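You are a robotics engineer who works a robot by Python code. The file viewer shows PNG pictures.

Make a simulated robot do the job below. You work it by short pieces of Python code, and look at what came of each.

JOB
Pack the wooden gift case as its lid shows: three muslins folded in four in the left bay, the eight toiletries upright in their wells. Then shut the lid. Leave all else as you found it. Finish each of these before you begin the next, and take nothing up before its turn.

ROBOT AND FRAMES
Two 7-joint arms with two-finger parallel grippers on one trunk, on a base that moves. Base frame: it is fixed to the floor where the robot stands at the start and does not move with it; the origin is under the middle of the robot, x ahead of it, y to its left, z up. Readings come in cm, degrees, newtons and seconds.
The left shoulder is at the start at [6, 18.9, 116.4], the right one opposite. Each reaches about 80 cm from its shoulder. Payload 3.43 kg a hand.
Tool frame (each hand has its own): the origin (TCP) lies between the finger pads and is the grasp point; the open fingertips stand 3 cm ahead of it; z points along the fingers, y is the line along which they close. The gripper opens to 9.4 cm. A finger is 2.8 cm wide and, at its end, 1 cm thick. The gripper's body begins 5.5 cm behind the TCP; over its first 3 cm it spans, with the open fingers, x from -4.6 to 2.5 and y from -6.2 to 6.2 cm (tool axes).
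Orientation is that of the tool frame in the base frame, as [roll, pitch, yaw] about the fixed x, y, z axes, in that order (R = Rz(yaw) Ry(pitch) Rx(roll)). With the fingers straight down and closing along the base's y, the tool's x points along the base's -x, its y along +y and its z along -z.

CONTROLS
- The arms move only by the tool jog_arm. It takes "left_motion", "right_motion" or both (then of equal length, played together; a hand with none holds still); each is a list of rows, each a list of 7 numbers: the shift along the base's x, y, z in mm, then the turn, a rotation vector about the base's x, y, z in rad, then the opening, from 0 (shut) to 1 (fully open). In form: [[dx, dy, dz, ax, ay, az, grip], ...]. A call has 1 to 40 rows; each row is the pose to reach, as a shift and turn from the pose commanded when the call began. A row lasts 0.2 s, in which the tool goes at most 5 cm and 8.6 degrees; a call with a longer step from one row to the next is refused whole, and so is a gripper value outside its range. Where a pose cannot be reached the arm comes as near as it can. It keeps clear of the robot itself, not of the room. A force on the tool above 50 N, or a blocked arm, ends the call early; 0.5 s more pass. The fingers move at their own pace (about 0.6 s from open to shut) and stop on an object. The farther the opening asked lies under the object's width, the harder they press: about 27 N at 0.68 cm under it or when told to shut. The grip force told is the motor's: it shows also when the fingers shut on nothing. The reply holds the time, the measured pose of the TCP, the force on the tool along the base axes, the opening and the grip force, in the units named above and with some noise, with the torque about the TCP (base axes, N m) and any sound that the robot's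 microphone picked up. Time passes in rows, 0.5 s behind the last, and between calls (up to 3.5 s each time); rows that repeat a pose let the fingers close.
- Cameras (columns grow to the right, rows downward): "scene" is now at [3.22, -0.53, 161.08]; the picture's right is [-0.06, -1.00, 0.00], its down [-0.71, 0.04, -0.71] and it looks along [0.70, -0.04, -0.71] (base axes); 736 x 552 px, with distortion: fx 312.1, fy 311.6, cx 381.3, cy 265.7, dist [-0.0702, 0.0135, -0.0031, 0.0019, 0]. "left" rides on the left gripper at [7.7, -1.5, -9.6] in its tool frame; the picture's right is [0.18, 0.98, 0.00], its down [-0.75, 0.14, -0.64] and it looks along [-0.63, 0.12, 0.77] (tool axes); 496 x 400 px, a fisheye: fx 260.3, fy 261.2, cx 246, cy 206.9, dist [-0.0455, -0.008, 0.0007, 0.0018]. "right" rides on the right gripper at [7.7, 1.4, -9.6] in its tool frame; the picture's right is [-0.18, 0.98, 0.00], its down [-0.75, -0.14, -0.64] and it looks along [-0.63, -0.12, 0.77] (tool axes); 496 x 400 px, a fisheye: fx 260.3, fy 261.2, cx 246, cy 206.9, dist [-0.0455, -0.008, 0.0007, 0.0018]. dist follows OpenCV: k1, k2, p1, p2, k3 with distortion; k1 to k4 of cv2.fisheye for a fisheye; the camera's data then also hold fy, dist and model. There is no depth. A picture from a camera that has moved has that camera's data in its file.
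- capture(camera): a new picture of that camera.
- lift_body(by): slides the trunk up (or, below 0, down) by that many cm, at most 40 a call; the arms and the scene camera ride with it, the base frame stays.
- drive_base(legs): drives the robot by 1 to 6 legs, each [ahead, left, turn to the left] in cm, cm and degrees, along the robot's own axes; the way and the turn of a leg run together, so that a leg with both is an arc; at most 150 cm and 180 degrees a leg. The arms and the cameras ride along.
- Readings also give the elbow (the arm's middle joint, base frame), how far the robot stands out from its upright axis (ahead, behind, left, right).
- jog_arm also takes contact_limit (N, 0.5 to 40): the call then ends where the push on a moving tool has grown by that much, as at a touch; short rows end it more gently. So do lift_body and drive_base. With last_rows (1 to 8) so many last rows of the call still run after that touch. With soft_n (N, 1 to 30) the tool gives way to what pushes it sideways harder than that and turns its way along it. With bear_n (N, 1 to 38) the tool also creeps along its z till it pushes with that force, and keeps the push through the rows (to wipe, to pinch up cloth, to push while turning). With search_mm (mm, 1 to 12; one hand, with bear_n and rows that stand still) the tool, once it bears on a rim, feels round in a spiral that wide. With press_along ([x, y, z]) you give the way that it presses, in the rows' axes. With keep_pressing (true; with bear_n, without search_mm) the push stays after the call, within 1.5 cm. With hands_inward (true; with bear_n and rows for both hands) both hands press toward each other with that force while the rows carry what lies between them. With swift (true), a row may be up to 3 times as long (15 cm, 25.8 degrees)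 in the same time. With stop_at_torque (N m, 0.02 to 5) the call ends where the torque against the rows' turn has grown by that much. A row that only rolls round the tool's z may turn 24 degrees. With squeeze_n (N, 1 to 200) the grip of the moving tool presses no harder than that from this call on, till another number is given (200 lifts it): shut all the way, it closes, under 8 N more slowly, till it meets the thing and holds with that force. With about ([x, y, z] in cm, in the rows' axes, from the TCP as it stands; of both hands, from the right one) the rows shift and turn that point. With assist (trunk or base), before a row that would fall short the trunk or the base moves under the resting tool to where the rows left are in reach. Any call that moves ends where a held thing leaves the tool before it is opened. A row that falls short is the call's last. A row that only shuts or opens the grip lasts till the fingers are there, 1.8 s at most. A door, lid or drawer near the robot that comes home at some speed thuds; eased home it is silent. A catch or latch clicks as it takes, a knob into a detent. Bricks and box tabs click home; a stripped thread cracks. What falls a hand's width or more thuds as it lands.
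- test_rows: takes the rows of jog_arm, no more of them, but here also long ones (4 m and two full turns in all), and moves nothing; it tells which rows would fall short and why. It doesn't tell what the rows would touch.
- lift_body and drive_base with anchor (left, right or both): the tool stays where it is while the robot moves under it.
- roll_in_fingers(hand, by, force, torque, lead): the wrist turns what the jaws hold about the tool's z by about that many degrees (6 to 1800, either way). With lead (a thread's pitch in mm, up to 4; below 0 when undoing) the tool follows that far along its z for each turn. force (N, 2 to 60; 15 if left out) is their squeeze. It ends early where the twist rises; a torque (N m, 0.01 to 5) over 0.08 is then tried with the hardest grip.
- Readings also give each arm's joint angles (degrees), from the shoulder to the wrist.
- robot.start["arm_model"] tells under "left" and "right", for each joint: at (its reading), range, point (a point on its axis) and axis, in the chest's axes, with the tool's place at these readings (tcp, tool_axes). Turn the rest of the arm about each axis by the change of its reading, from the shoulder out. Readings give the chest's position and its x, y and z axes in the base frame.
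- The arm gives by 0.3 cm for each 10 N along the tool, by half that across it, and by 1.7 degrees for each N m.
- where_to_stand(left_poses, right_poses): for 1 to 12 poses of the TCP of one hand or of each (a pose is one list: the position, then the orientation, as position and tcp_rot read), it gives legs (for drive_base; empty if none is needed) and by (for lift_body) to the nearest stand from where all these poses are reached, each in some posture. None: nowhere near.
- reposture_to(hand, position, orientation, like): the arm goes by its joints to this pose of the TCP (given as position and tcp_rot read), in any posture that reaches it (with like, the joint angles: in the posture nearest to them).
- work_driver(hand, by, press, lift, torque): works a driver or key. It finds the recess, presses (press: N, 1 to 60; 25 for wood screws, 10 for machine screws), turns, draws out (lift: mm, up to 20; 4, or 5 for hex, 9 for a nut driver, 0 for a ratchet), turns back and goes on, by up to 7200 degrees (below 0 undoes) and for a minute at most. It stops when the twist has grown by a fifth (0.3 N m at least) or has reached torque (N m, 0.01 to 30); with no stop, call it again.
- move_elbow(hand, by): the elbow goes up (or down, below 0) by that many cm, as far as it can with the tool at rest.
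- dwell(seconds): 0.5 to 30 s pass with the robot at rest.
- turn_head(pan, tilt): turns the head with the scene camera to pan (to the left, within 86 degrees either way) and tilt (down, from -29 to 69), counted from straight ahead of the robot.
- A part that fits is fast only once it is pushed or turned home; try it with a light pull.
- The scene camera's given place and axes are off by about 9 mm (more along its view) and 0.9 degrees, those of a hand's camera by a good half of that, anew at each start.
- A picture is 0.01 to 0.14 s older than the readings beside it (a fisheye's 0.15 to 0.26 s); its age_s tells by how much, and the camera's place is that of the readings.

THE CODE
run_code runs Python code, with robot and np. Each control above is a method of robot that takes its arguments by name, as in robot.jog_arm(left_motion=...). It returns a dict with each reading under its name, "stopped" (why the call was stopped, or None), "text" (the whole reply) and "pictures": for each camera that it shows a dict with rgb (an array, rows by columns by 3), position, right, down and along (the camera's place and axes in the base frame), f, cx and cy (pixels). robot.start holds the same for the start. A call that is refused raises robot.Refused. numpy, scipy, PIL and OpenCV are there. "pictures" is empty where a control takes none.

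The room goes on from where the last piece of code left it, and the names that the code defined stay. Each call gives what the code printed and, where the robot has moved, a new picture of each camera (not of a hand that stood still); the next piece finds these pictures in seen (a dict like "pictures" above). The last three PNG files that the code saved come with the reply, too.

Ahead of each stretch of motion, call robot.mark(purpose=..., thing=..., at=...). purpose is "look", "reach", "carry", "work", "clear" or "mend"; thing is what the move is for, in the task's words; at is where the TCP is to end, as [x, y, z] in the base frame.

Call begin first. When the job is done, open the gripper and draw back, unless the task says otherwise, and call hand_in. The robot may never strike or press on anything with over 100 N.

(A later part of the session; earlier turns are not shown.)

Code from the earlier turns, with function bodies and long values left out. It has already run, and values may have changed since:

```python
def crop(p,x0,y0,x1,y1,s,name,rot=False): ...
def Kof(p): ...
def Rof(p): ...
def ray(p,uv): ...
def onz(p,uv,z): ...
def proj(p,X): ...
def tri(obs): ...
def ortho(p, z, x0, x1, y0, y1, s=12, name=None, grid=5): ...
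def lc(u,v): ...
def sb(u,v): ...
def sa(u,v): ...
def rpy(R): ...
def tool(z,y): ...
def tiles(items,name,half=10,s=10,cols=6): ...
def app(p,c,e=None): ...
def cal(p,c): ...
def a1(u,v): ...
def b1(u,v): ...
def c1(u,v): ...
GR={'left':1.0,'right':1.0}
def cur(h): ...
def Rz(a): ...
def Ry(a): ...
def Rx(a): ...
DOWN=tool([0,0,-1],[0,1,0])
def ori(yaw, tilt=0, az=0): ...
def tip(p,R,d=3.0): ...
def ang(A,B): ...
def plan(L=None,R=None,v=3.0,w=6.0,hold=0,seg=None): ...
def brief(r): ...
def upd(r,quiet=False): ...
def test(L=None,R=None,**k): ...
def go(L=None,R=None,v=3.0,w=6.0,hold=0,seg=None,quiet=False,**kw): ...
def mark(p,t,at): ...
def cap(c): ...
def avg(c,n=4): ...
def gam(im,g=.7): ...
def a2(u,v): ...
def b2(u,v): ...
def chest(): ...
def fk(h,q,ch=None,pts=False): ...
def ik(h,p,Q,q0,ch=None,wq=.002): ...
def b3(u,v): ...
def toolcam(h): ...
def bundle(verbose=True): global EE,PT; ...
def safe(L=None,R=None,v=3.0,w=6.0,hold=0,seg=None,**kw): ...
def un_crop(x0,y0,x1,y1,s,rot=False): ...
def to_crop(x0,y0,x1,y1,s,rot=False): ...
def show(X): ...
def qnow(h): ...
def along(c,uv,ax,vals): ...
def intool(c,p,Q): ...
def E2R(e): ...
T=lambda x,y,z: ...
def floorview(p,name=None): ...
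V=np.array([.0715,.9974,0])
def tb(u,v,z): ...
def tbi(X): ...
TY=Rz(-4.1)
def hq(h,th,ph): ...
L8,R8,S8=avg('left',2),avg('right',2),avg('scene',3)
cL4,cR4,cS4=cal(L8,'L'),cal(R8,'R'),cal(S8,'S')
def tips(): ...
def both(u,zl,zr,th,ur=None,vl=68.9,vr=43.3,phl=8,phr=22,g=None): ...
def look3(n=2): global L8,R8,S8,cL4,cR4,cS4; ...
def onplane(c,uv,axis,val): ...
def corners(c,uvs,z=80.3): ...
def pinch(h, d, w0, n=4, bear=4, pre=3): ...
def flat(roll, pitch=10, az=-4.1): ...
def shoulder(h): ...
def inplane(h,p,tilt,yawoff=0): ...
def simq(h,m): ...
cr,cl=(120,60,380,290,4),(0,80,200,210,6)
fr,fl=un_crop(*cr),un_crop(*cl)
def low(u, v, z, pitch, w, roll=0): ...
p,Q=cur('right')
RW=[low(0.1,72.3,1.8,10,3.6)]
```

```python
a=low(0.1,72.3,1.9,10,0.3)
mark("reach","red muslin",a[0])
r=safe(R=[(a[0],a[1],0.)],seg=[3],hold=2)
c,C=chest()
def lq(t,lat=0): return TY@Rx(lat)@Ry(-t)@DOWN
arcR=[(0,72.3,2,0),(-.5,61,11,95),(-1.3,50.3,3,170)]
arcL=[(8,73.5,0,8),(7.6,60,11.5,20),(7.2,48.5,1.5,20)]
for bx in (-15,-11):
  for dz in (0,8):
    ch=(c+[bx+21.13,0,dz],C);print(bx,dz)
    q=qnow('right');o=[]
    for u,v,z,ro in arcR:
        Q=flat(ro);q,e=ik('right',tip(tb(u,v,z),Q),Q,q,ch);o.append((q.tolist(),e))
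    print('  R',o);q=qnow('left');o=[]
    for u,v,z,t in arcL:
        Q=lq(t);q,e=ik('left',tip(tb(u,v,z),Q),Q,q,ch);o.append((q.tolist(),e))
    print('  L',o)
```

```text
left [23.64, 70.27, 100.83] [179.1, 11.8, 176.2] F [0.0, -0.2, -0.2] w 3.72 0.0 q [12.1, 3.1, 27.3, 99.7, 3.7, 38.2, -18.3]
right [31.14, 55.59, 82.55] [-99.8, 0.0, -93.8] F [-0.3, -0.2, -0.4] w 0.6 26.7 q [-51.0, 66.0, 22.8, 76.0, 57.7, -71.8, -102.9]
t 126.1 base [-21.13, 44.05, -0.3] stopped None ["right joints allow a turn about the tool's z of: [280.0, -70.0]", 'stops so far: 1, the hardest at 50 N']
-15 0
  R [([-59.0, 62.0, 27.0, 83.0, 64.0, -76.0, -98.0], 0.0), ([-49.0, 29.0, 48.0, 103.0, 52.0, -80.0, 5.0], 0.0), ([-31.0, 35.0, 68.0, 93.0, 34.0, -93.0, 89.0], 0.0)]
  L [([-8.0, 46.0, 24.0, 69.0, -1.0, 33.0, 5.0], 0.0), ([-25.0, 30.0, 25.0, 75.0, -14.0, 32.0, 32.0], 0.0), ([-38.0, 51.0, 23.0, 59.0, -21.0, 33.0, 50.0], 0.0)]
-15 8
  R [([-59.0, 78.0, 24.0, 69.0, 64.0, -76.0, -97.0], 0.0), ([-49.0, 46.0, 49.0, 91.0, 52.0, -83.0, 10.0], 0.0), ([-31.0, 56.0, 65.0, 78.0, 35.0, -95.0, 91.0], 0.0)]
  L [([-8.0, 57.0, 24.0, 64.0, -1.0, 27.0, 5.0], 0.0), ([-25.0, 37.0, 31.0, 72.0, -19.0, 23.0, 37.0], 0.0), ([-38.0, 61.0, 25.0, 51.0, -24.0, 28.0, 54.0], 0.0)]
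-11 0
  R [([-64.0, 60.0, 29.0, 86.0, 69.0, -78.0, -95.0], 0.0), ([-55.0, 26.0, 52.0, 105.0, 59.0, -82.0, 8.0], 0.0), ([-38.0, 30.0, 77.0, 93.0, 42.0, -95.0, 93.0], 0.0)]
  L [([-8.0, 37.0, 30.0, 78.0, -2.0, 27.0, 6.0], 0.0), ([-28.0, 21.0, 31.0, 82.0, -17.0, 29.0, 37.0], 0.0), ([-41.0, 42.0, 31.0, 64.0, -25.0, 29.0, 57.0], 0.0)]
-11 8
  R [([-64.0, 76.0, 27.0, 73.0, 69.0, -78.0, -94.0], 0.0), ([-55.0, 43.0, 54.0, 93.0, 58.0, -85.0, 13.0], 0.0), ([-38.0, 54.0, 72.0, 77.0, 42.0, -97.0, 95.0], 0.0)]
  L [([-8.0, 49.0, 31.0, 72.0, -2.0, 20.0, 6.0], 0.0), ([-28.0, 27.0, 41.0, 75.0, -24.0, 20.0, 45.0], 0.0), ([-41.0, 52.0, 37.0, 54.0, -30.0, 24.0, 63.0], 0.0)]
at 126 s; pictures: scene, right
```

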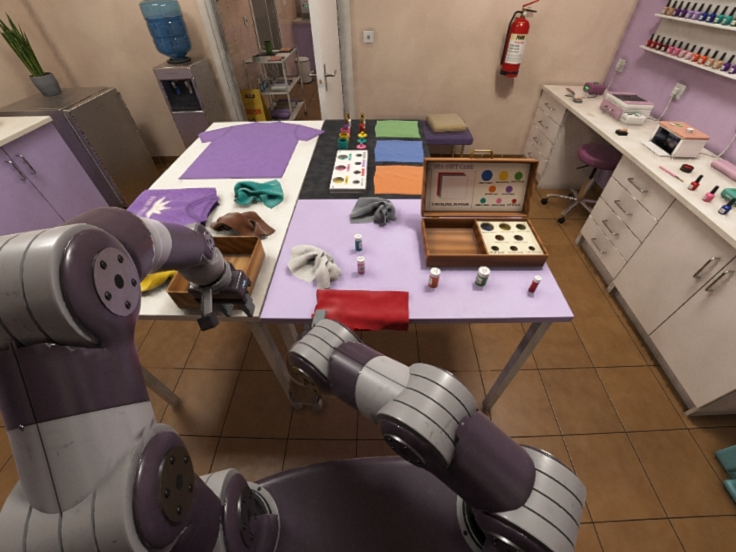

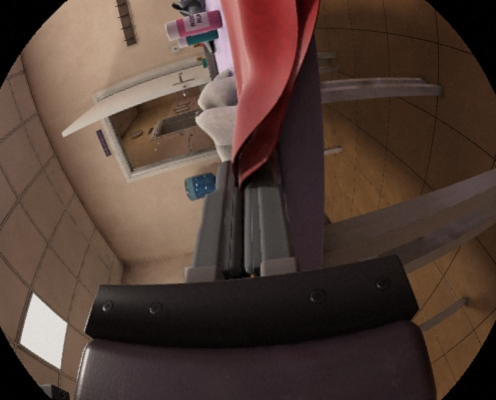

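```python
def RP(u,v,z,ro,pitch=10): Q=flat(ro,pitch);return (tip(tb(u,v,z),Q),Q)
def LP(u,v,z,t,lat=0): Q=lq(t,lat);return (tip(tb(u,v,z),Q),Q)
pr_,Qr_=cur('right')
LW=[LP(6,77,12,6),LP(8,73.5,.4,0),LP(8,71,5,8),LP(7.6,60,11,20),LP(7.3,52,7,22),LP(7.2,48.5,1.5,22)]
RW=[(pr_,Qr_),(pr_,Qr_),RP(0,70.5,6,35),RP(-.5,61,11,95),RP(-1,53.5,7.5,140),RP(-1.3,50.3,3,170)]
m=plan(L=LW,R=RW,v=4,w=8);print(len(m['left_motion']),robot.test_rows(**m)['text'])
```

```text
34 left hand would fall short: row 7, 8, 9, 10, 11, 27, 28, 29, 30, 31, 32, 33, 34 (row 7: joint 6 at its end (1 is at the shoulder); short by 1.8 cm and 1.0 degrees; no clear posture reaches the last pose from here; it does with the base 10.0 cm ahead and 0.0 to the left; with assist the robot looks for a place from which the rows are in reach)
at 130 s; pictures: scene
```

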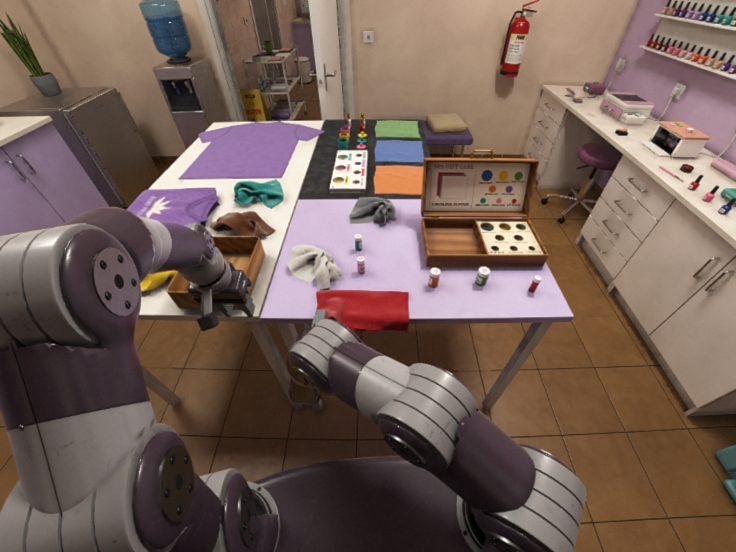

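```python
mark("reach","red muslin",LP(8,73.5,4,0)[0])
upd(robot.drive_base(legs=[[9,0,0]],anchor='right'))
pr_,Qr_=cur('right');RW[0]=RW[1]=(pr_,Qr_)
m=plan(L=LW,R=RW,v=4,w=8);print(len(m['left_motion']),robot.test_rows(**m)['text'])
r=safe(L=[LP(6.5,78,12,4)+(.4,),LP(8,73.7,3.5,0)+(.4,)])
look3(3);tips();ortho(cL4,80.4,30,54,44,68,36,'a.png',grid=2);
```

```text
left [32.67, 70.23, 100.85] [179.1, 11.8, 176.2] F [0.1, -0.2, -0.6] w 3.72 0.1 q [12.1, 2.7, 28.2, 99.1, 3.7, 38.3, -18.2]
right [31.17, 55.62, 82.59] [-99.8, 0.0, -93.8] F [0.1, -0.1, -0.1] w 0.57 26.8 q [-62.3, 62.8, 23.9, 88.4, 66.6, -78.3, -94.5]
t 132.2 base [-12.0, 43.84, -0.2] stopped None ['stops so far: 1, the hardest at 50 N']
31 left hand would fall short: row 19, 24, 25, 26, 27, 28, 29, 30, 31 (row 19: the arm would meet the other arm; short by 0.4 cm and 0.0 degrees; the last pose is in reach with the trunk moved by -5.0 cm; with assist the robot looks for a place from which the rows are in reach)
left [41.56, 58.13, 90.92] [-180.0, 1.6, 176.1] F [0.0, 0.1, -0.5] w 3.72 0.1 q [-5.7, 34.2, 23.7, 73.2, -0.2, 47.2, 2.2]
right [31.14, 55.63, 82.58] [-99.8, -0.1, -93.8] F [-0.4, 0.1, -0.1] w 0.57 26.8 q [-62.3, 62.8, 23.9, 88.4, 66.7, -78.3, -94.5]
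t 134.7 base [-12.02, 43.85, -0.2] stopped stopped in row 9 (left hand): the arm was blocked (arm near the other arm); the commanded pose is now the measured one ["left joints allow a turn about the tool's z of: [170.0, -170.0]", 'stops so far: 2, the hardest at 50 N', 'stopped in row 9 (left hand): the arm was blocked (arm near the other arm); the commanded pose is now the measured one']
left tip [ 7.5 75.5  7.9]
right tip [ 0.1 72.2  2.1]
at 135 s; pictures: scene, left, a.png
```

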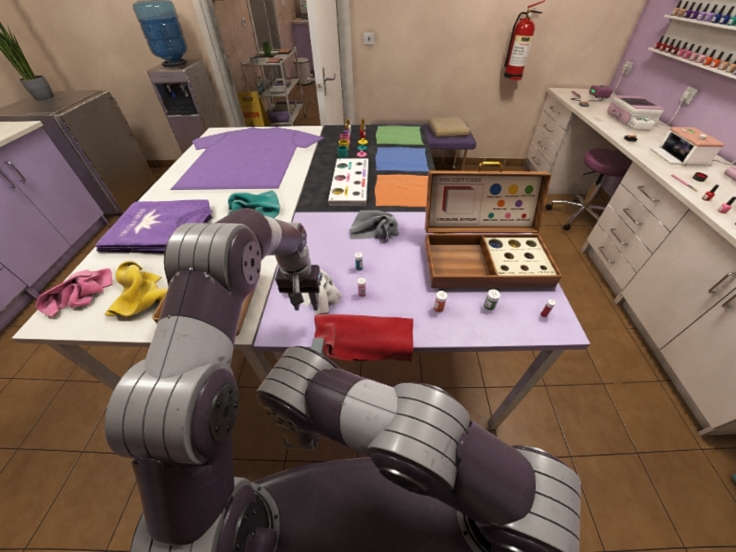

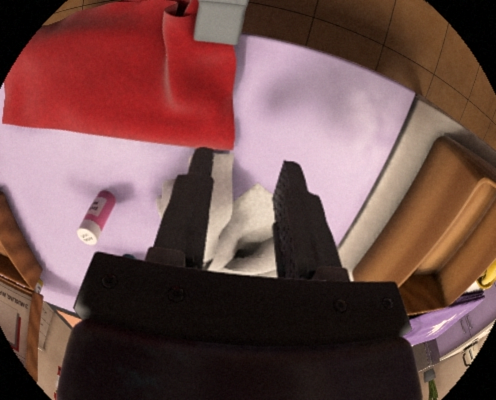

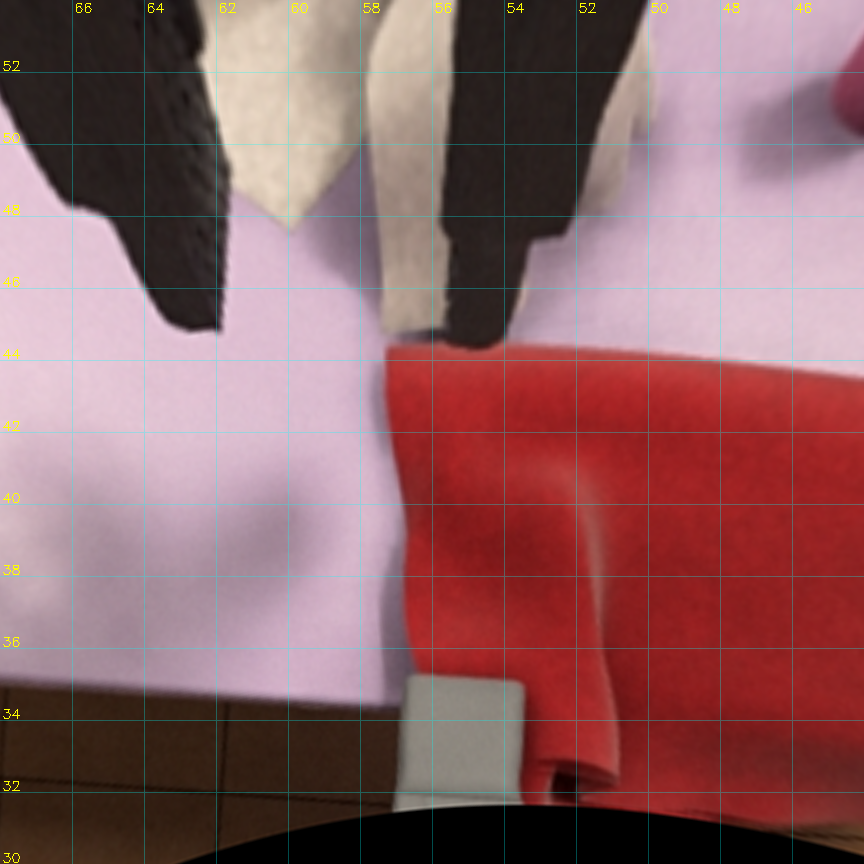

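```python
def links(h,q,ch=None):
    P=fk(h,q,ch,pts=True);p,Q=fk(h,q,ch);return np.vstack([P,p-5.5*Q[:,2]])
def segd(A,B):
    t=np.linspace(0,1,8)[:,None];best=(1e9,)
    for i in range(len(A)-1):
        a=A[i]+t*(A[i+1]-A[i])
        for j in range(len(B)-1):
            b=B[j]+t*(B[j+1]-B[j]);d=np.linalg.norm(a[:,None]-b[None],axis=2).min()
            if d<best[0]: best=(round(float(d),1),i,j)
    return best
A,B=links('left',qnow('left')),links('right',qnow('right'));print(A.round(0).tolist(),B.round(0).tolist(),segd(A,B))
c,C=chest()
LA=[LP(8,73.5,.4,0),LP(8,71,5,8),LP(7.6,60,11,20),LP(7.3,52,7,24),LP(7.2,48.5,1.5,24)]
RA=[cur('right'),RP(0,70.5,6,35),RP(-.5,61,11,95),RP(-1,53.5,7.5,140),RP(-1.3,50.3,3,170)]
for dx,dy,dz in ((0,0,0),(0,8,0),(0,8,8),(3,10,0),(3,10,8),(0,0,10),(0,0,16),(4,14,5),(4,6,14)):
    ch=(c+[dx,dy,dz],C);ql,qr=qnow('left'),qnow('right');o=[]
    for a,b in zip(LA,RA):
        ql,e1=ik('left',a[0],a[1],ql,ch);qr,e2=ik('right',b[0],b[1],qr,ch)
        o.append((segd(links('left',ql,ch)[:7],links('right',qr,ch)[:7]),e1,e2))
    print(dx,dy,dz,o)
```

```text
[[-6.0, 63.0, 98.0], [-6.0, 63.0, 108.0], [3.0, 62.0, 121.0], [18.0, 61.0, 127.0], [27.0, 60.0, 124.0], [41.0, 58.0, 112.0], [41.0, 58.0, 105.0], [41.0, 58.0, 97.0]] [[-6.0, 25.0, 98.0], [-6.0, 25.0, 108.0], [1.0, 38.0, 115.0], [8.0, 52.0, 113.0], [10.0, 56.0, 104.0], [11.0, 57.0, 86.0], [18.0, 56.0, 85.0], [26.0, 56.0, 84.0]] (13.8, 1, 3)
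0 0 0 [((11.6, 2, 2), 0.0, 0.0), ((11.6, 2, 3), 0.0, 0.0), ((11.4, 3, 2), 0.0, 0.0), ((8.3, 3, 2), 0.0, 0.0), ((7.1, 3, 3), 0.0, 0.0)]
0 8 0 [((10.2, 2, 2), 0.0, 0.0), ((10.3, 2, 3), 0.0, 0.0), ((8.2, 3, 2), 0.0, 0.0), ((5.9, 4, 3), 0.0, 0.0), ((5.5, 4, 2), 0.0, 0.0)]
0 8 8 [((12.9, 2, 3), 0.0, 0.0), ((12.1, 2, 3), 0.0, 0.0), ((8.4, 3, 2), 0.0, 0.0), ((5.1, 4, 3), 0.0, 0.0), ((5.0, 4, 2), 0.0, 0.0)]
3 10 0 [((10.3, 2, 2), 0.0, 0.0), ((10.0, 2, 2), 0.0, 0.0), ((7.6, 3, 3), 0.0, 0.0), ((4.8, 4, 2), 0.0, 0.0), ((5.5, 4, 3), 0.0, 0.0)]
3 10 8 [((13.4, 2, 3), 0.0, 0.0), ((12.5, 2, 3), 0.0, 0.0), ((8.9, 3, 3), 0.0, 0.0), ((3.8, 4, 2), 0.0, 0.0), ((5.3, 4, 3), 0.0, 0.0)]
0 0 10 [((15.3, 1, 3), 0.0, 0.0), ((14.8, 2, 3), 0.0, 0.0), ((12.3, 3, 3), 0.0, 0.0), ((8.8, 3, 3), 0.0, 0.0), ((7.3, 3, 3), 0.0, 0.0)]
0 0 16 [((18.3, 0, 2), 0.0, 0.0), ((17.4, 1, 2), 0.0, 0.0), ((12.6, 3, 3), 0.0, 0.0), ((9.3, 3, 2), 0.0, 0.0), ((7.9, 3, 2), 0.0, 0.0)]
4 14 5 [((11.9, 2, 2), 0.0, 0.0), ((11.1, 2, 2), 0.0, 0.0), ((6.4, 4, 2), 0.0, 0.0), ((6.2, 4, 2), 0.0, 0.0), ((9.1, 4, 3), 0.0, 0.0)]
4 6 14 [((16.9, 1, 2), 0.0, 0.0), ((15.9, 1, 3), 0.0, 0.0), ((11.4, 3, 2), 0.0, 0.0), ((6.9, 3, 2), 0.0, 0.0), ((5.7, 4, 2), 0.0, 0.0)]
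at 135 s; pictures: none, as the robot has not moved
```

```python
mark("reach","red muslin",LP(4.8,73.2,4,0)[0])
upd(robot.lift_body(by=12,anchor='both'))
LW=[LP(4.8,73,4.5,0)+(.42,)];RW=[RP(0.1,71.9,3.4,35)]
m=plan(L=LW+[LP(4.8,72.7,.6,0)],R=RW+RW,v=1.5);print(robot.test_rows(**m)['text'])
r=safe(L=LW,R=RW,v=1.5)
look3(3);tips();crop(gam(L8['rgb'],.6),130,0,370,240,4.5,'a.png');crop(gam(R8['rgb'],.55),*cr,'b.png')
```

```text
left [41.6, 58.1, 90.84] [-180.0, 1.6, 176.1] F [0.0, 0.2, -0.2] w 3.72 0.1 q [-5.7, 43.6, 20.9, 75.4, -0.2, 38.3, 2.2]
right [31.18, 55.63, 82.51] [-99.8, -0.1, -93.8] F [-0.4, 0.1, -0.2] w 0.57 27.1 q [-62.4, 75.7, 23.5, 76.6, 66.6, -78.6, -93.9]
t 138.5 base [-12.01, 43.85, -0.2] stopped None ['right hand out of reach, approached as far as the arm can: row 1', 'stops so far: 2, the hardest at 50 N']
every row is in reach
left [38.82, 55.84, 87.53] [-179.9, 0.0, 176.1] F [0.3, 0.3, -0.3] w 4.02 0.1 q [-8.9, 44.3, 24.1, 78.0, 0.1, 33.5, 5.2]
right [31.06, 55.35, 83.96] [-102.3, 34.4, -101.0] F [-0.2, 0.4, -0.4] w 0.57 25.5 q [-62.4, 70.4, 28.2, 77.0, 66.9, -78.2, -59.0]
t 140.3 base [-12.01, 43.85, -0.2] stopped None ["left joints allow a turn about the tool's z of: [170.0, -160.0]", "right joints allow a turn about the tool's z of: [240.0, -110.0]", 'stops so far: 2, the hardest at 50 N']
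left tip [ 4.8 73.   4.5]
right tip [ 0.1 71.9  3.4]
at 141 s; pictures: scene, right, left, a.png, b.png
```

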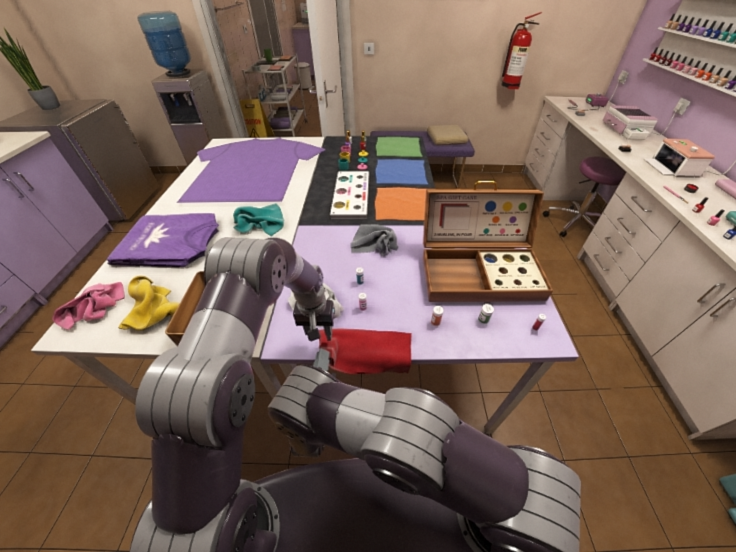

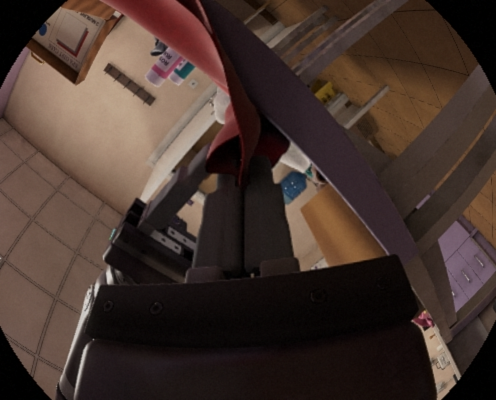

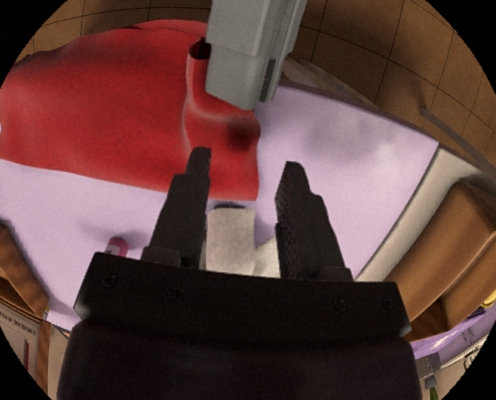

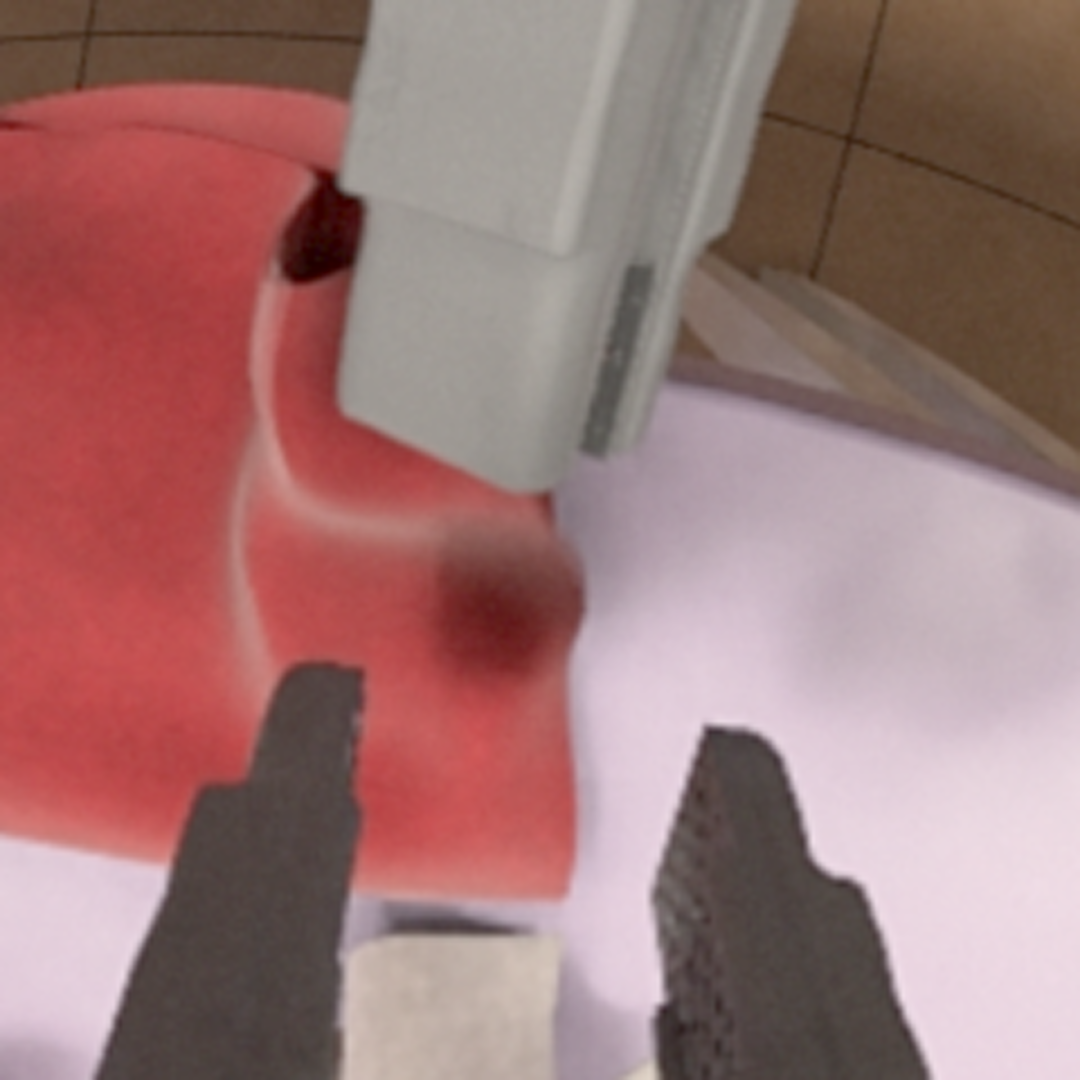

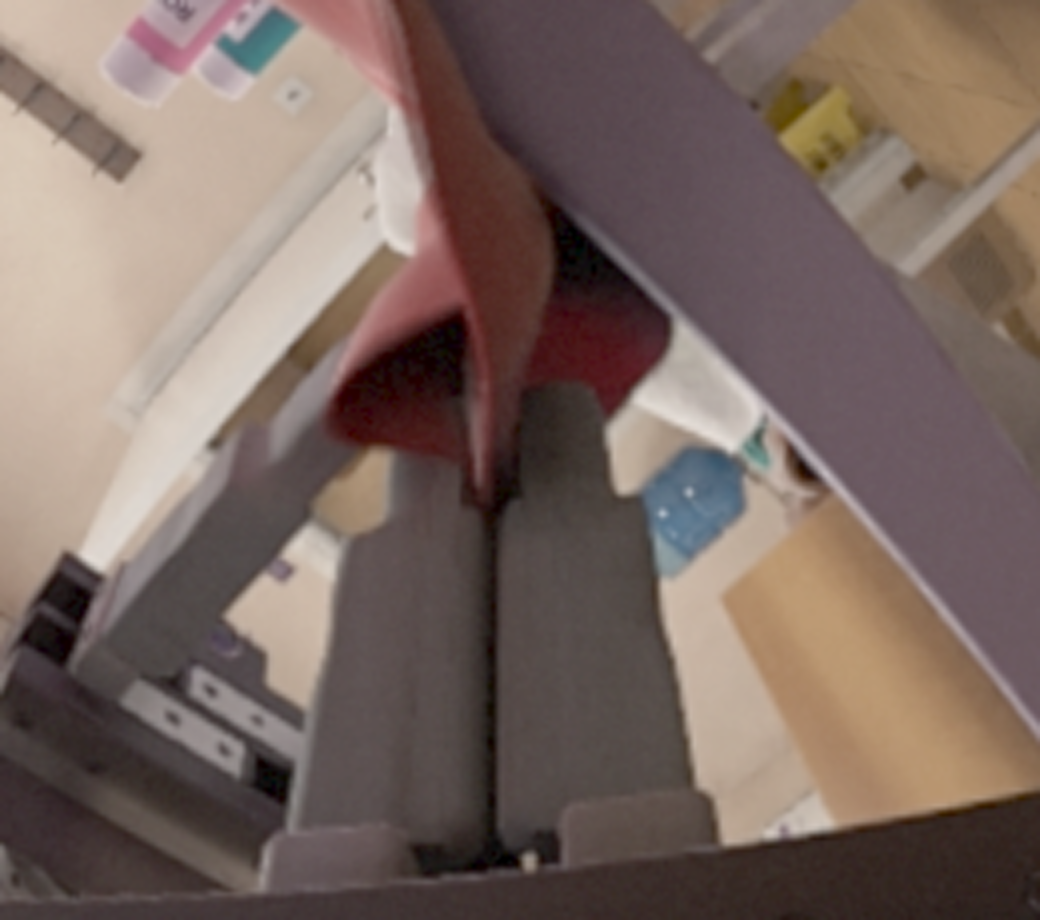

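```python
look3(3)
from PIL import Image
Image.fromarray(np.uint8(S8 if isinstance(S8,np.ndarray) else S8['rgb'])).resize((1472,1104)).save('s.png')
Image.fromarray(np.uint8(L8 if isinstance(L8,np.ndarray) else L8['rgb'])).resize((992,800)).save('l.png')
Image.fromarray(np.uint8(R8 if isinstance(R8,np.ndarray) else R8['rgb'])).resize((992,800)).save('r.png')
print(tips(),GR)
```

```text
left tip [ 4.8 73.   4.5]
right tip [ 0.1 71.9  3.4]
None {'left': 0.42, 'right': 0.0}
at 143 s; pictures: s.png, l.png, r.png
```

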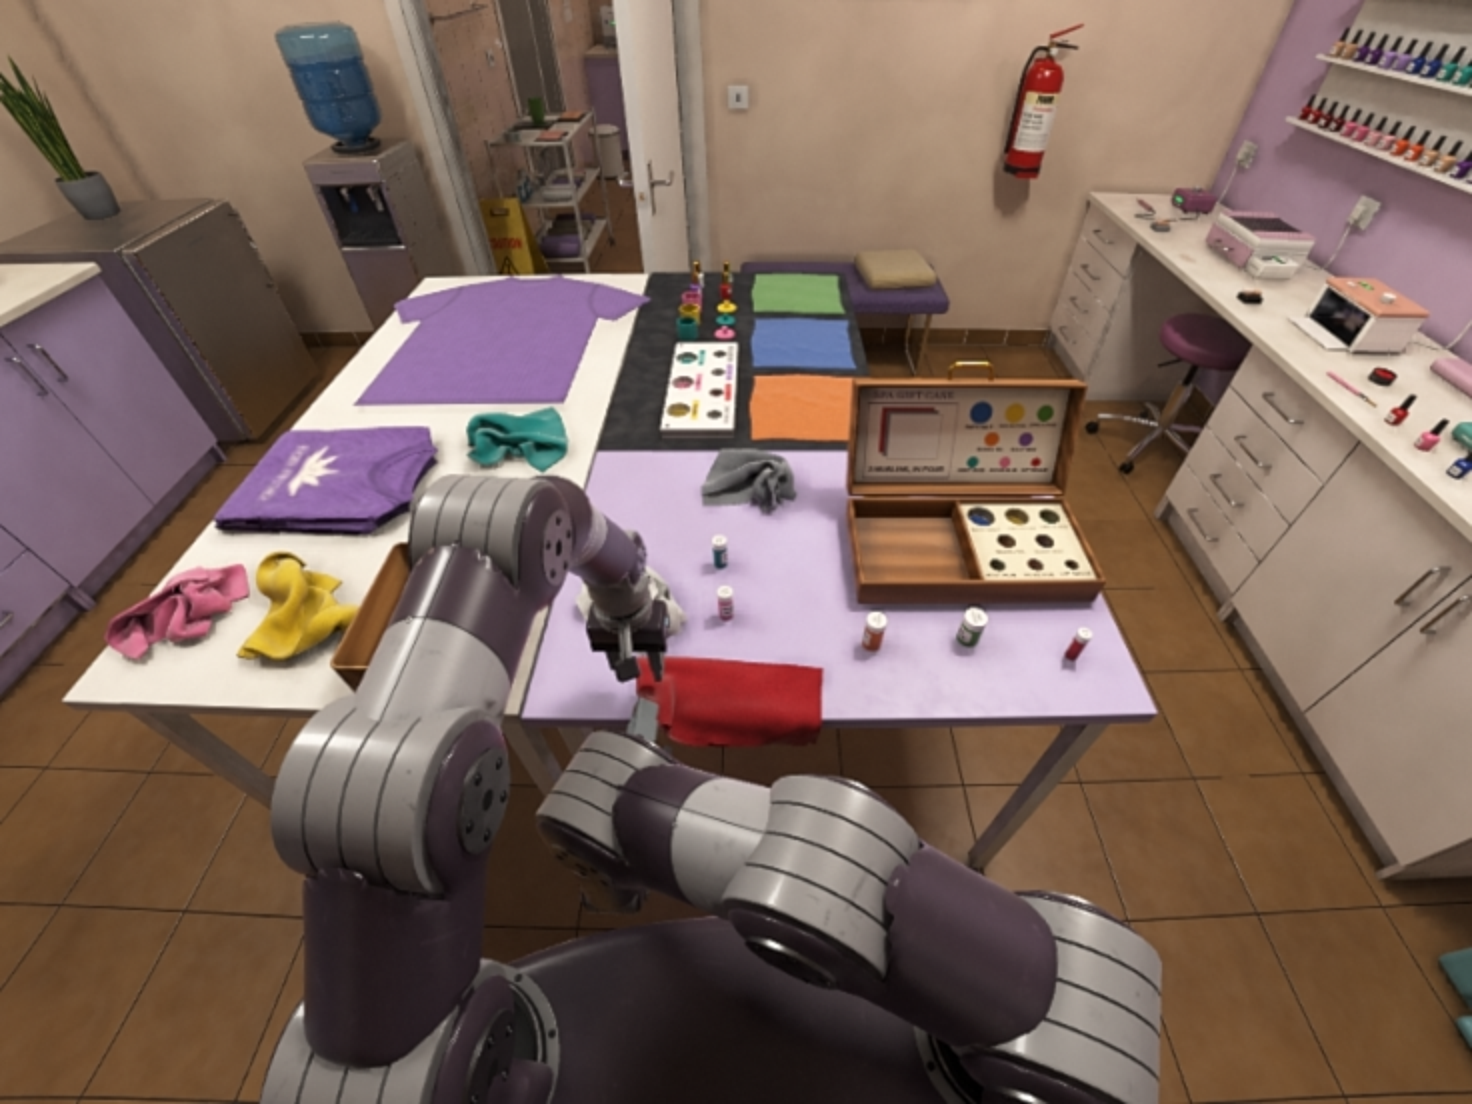

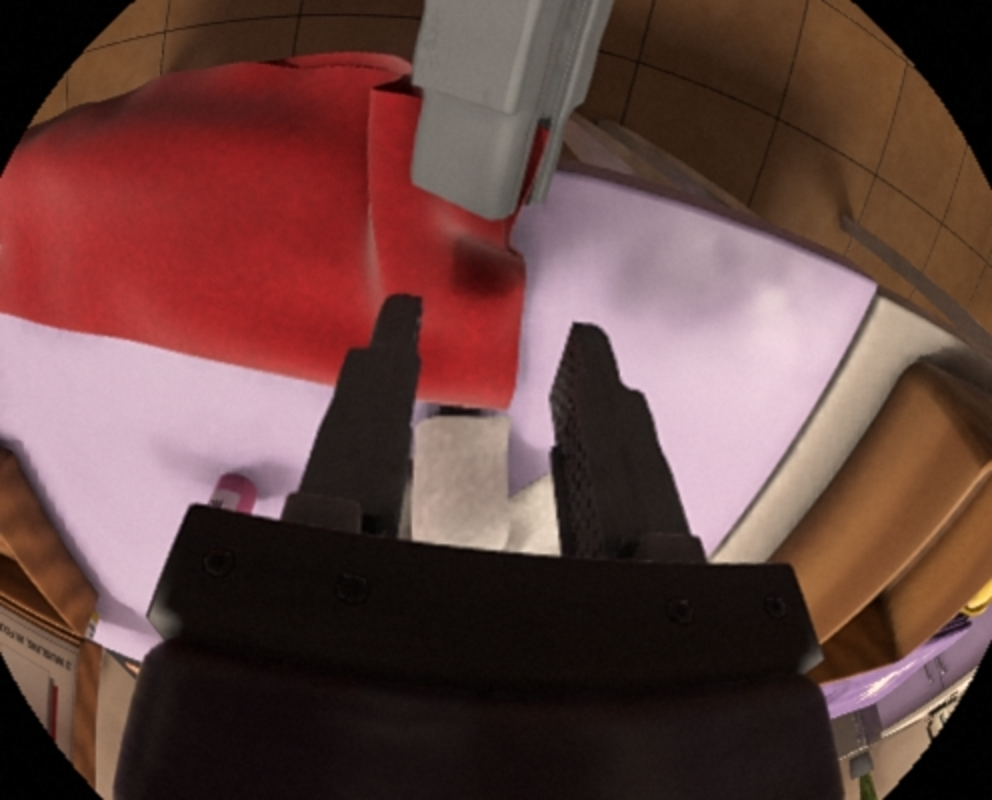

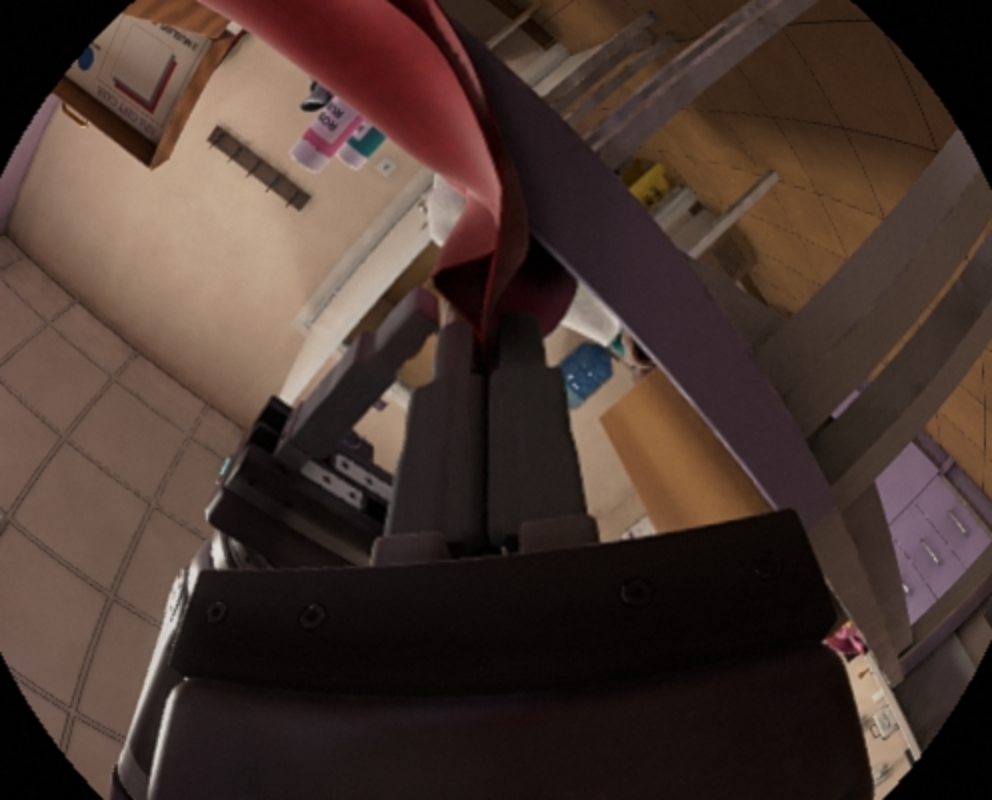

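```python
P=LP(4.5,72.9,.7,0)
mark('reach','red muslin',P[0])
r=safe(L=[P],v=1.5,contact_limit=8)
tips();look3(2)
Image.fromarray(np.uint8(L8['rgb'])).resize((992,800)).save('l.png')
```

```text
left [38.46, 55.79, 83.76] [179.7, -0.1, 175.6] F [0.2, 0.3, 0.3] w 4.02 0.0 q [-9.2, 49.0, 25.4, 75.7, -0.7, 29.9, 5.6]
right [31.06, 55.34, 83.94] [-102.3, 34.3, -100.9] F [-0.3, 0.2, -0.5] w 0.24 25.6 q [-62.4, 70.4, 28.2, 77.0, 66.8, -78.2, -59.1]
t 145.1 base [-12.01, 43.85, -0.2] stopped None ["left joints allow a turn about the tool's z of: [170.0, -160.0]", 'stops so far: 2, the hardest at 50 N']
left tip [ 4.5 72.9  0.8]
right tip [ 0.1 71.9  3.4]
at 145 s; pictures: scene, right, left, l.png
```

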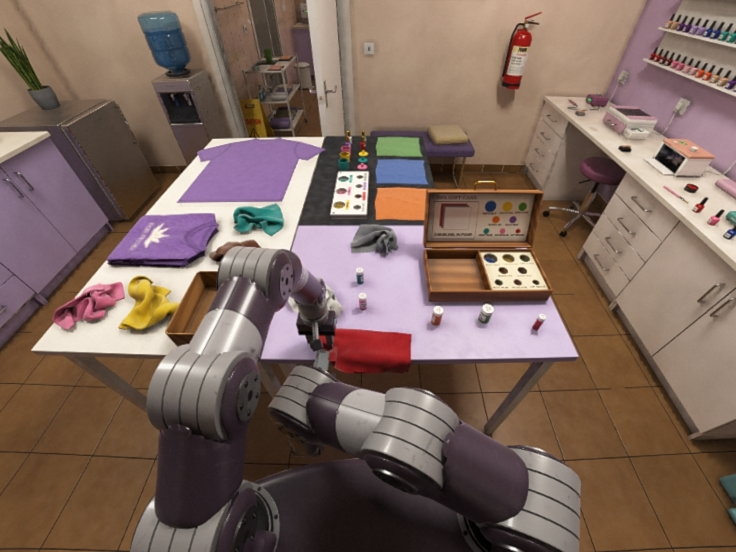

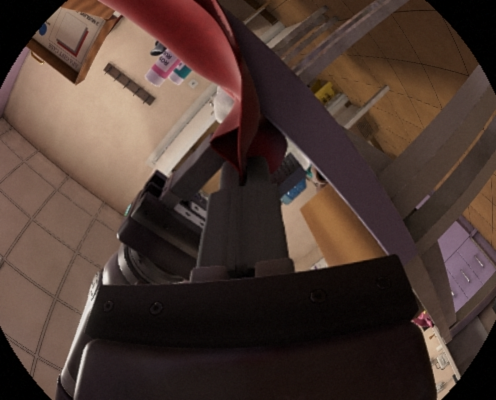

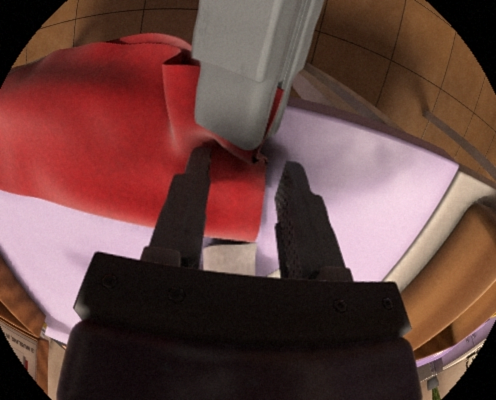

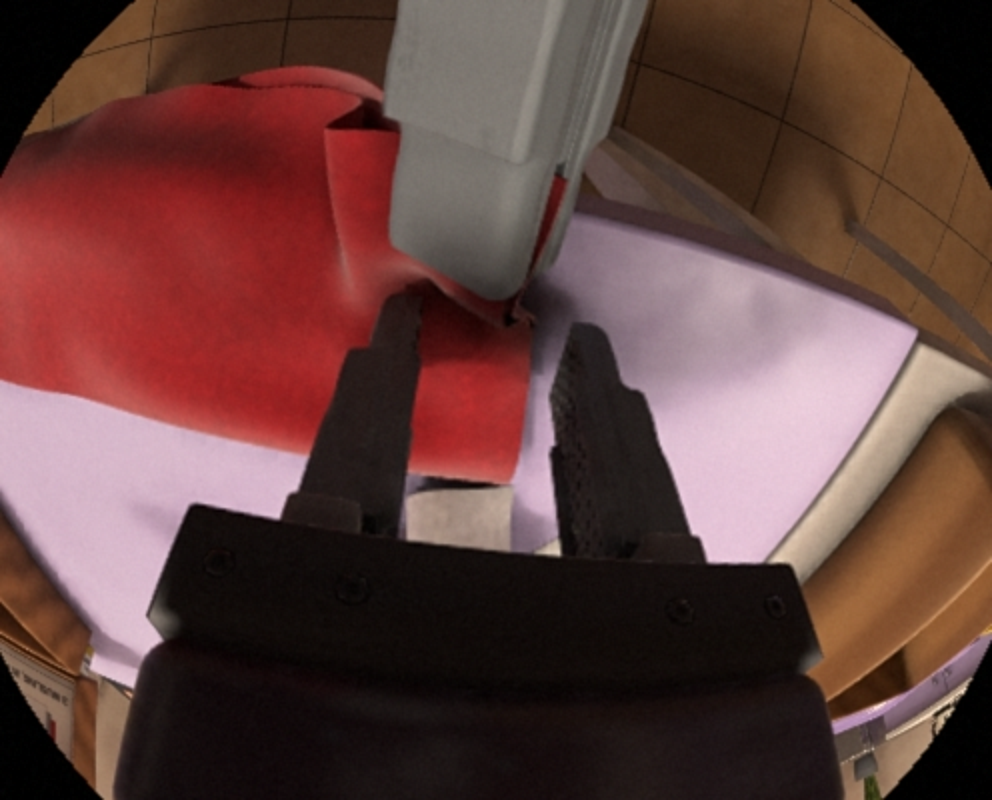

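```python
look3(6)
a=Image.fromarray(np.uint8(255*(np.clip(R8['rgb'],0,255)/255.)**.6)).crop((180,80,320,220)).resize((980,980),Image.BICUBIC);a.save('r.png')
a=Image.fromarray(np.uint8(255*(np.clip(L8['rgb'],0,255)/255.)**.6)).crop((150,20,330,260)).resize((900,1200),Image.BICUBIC);a.save('l.png')
```

```text
at 145 s; pictures: r.png, l.png
```

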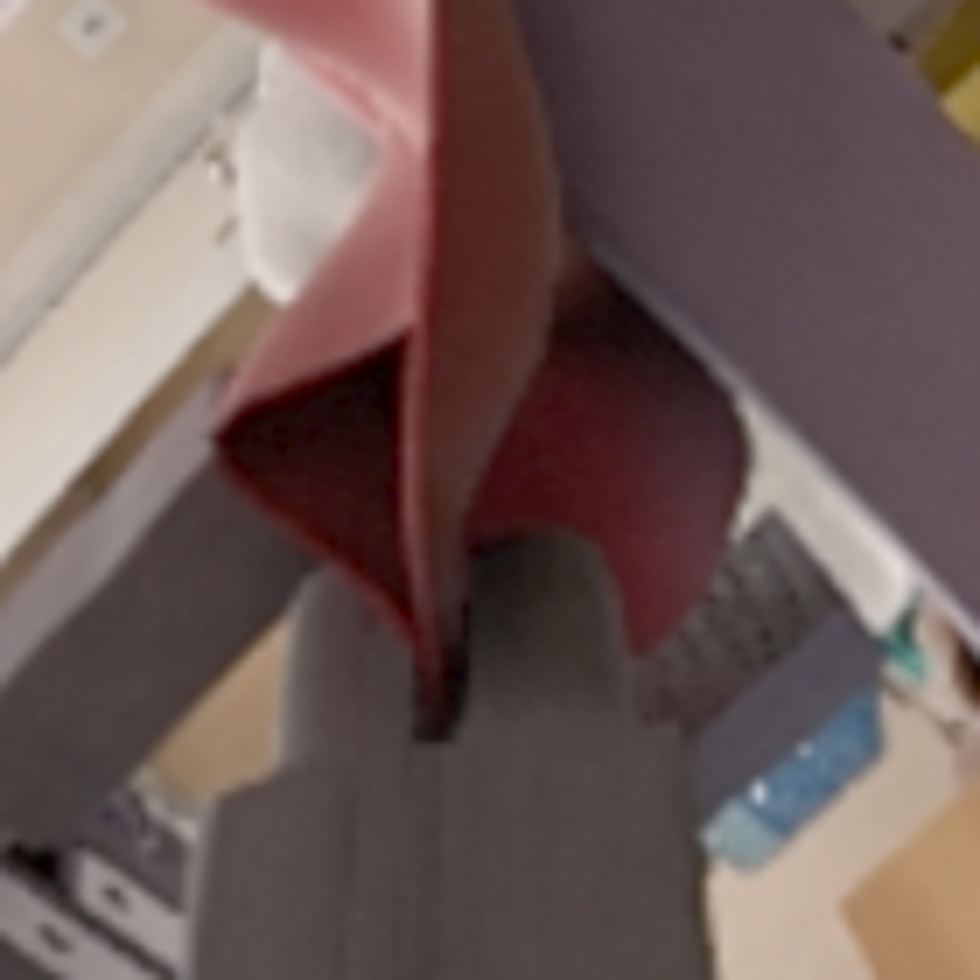

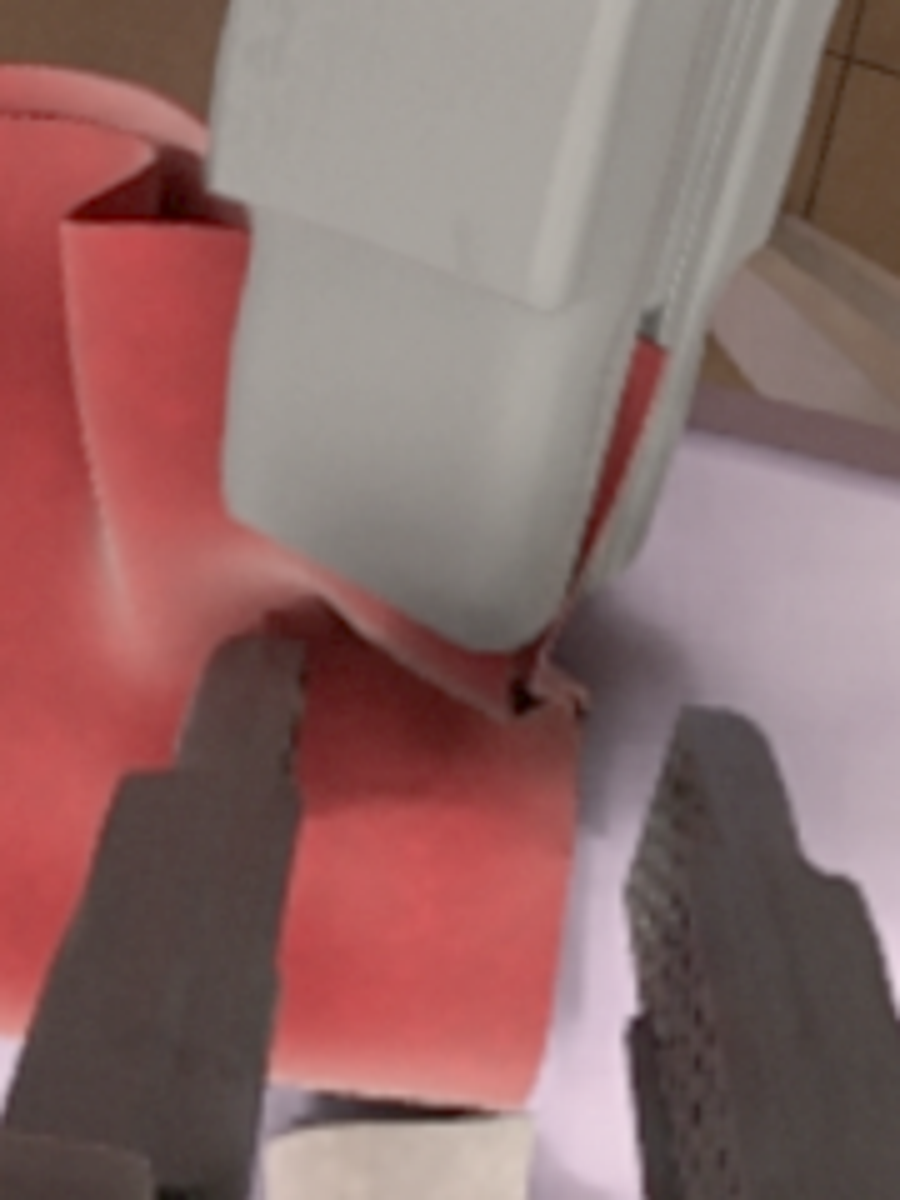

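```python
mark('reach','red muslin',cur('left')[0]-V*1.8)
r=pinch('left',-V,.42,n=10,bear=7,pre=3)
tips();look3(4)
a=Image.fromarray(np.uint8(255*(np.clip(R8['rgb'],0,255)/255.)**.6)).crop((180,80,320,220)).resize((980,980),Image.BICUBIC);a.save('r.png')
a=Image.fromarray(np.uint8(255*(np.clip(L8['rgb'],0,255)/255.)**.6)).crop((150,20,330,260)).resize((900,1200),Image.BICUBIC);a.save('l.png')
```

```text
left [38.38, 54.06, 83.61] [-180.0, -0.2, 175.5] F [0.2, 3.7, 7.4] w 0.66 13.1 q [-11.2, 49.8, 25.1, 74.8, 0.0, 30.4, 7.1]
right [31.04, 55.3, 83.88] [-102.3, 34.3, -101.1] F [-0.5, -2.1, -0.8] w 0.24 25.5 q [-62.3, 70.6, 28.1, 76.8, 67.0, -78.2, -59.2]
t 153.0 base [-12.01, 43.85, -0.2] stopped None ["left joints allow a turn about the tool's z of: [180.0, -160.0]", 'stops so far: 2, the hardest at 50 N']
left tip [ 4.5 71.2  0.6]
right tip [ 0.1 71.9  3.4]
at 153 s; pictures: scene, left, r.png, l.png
```

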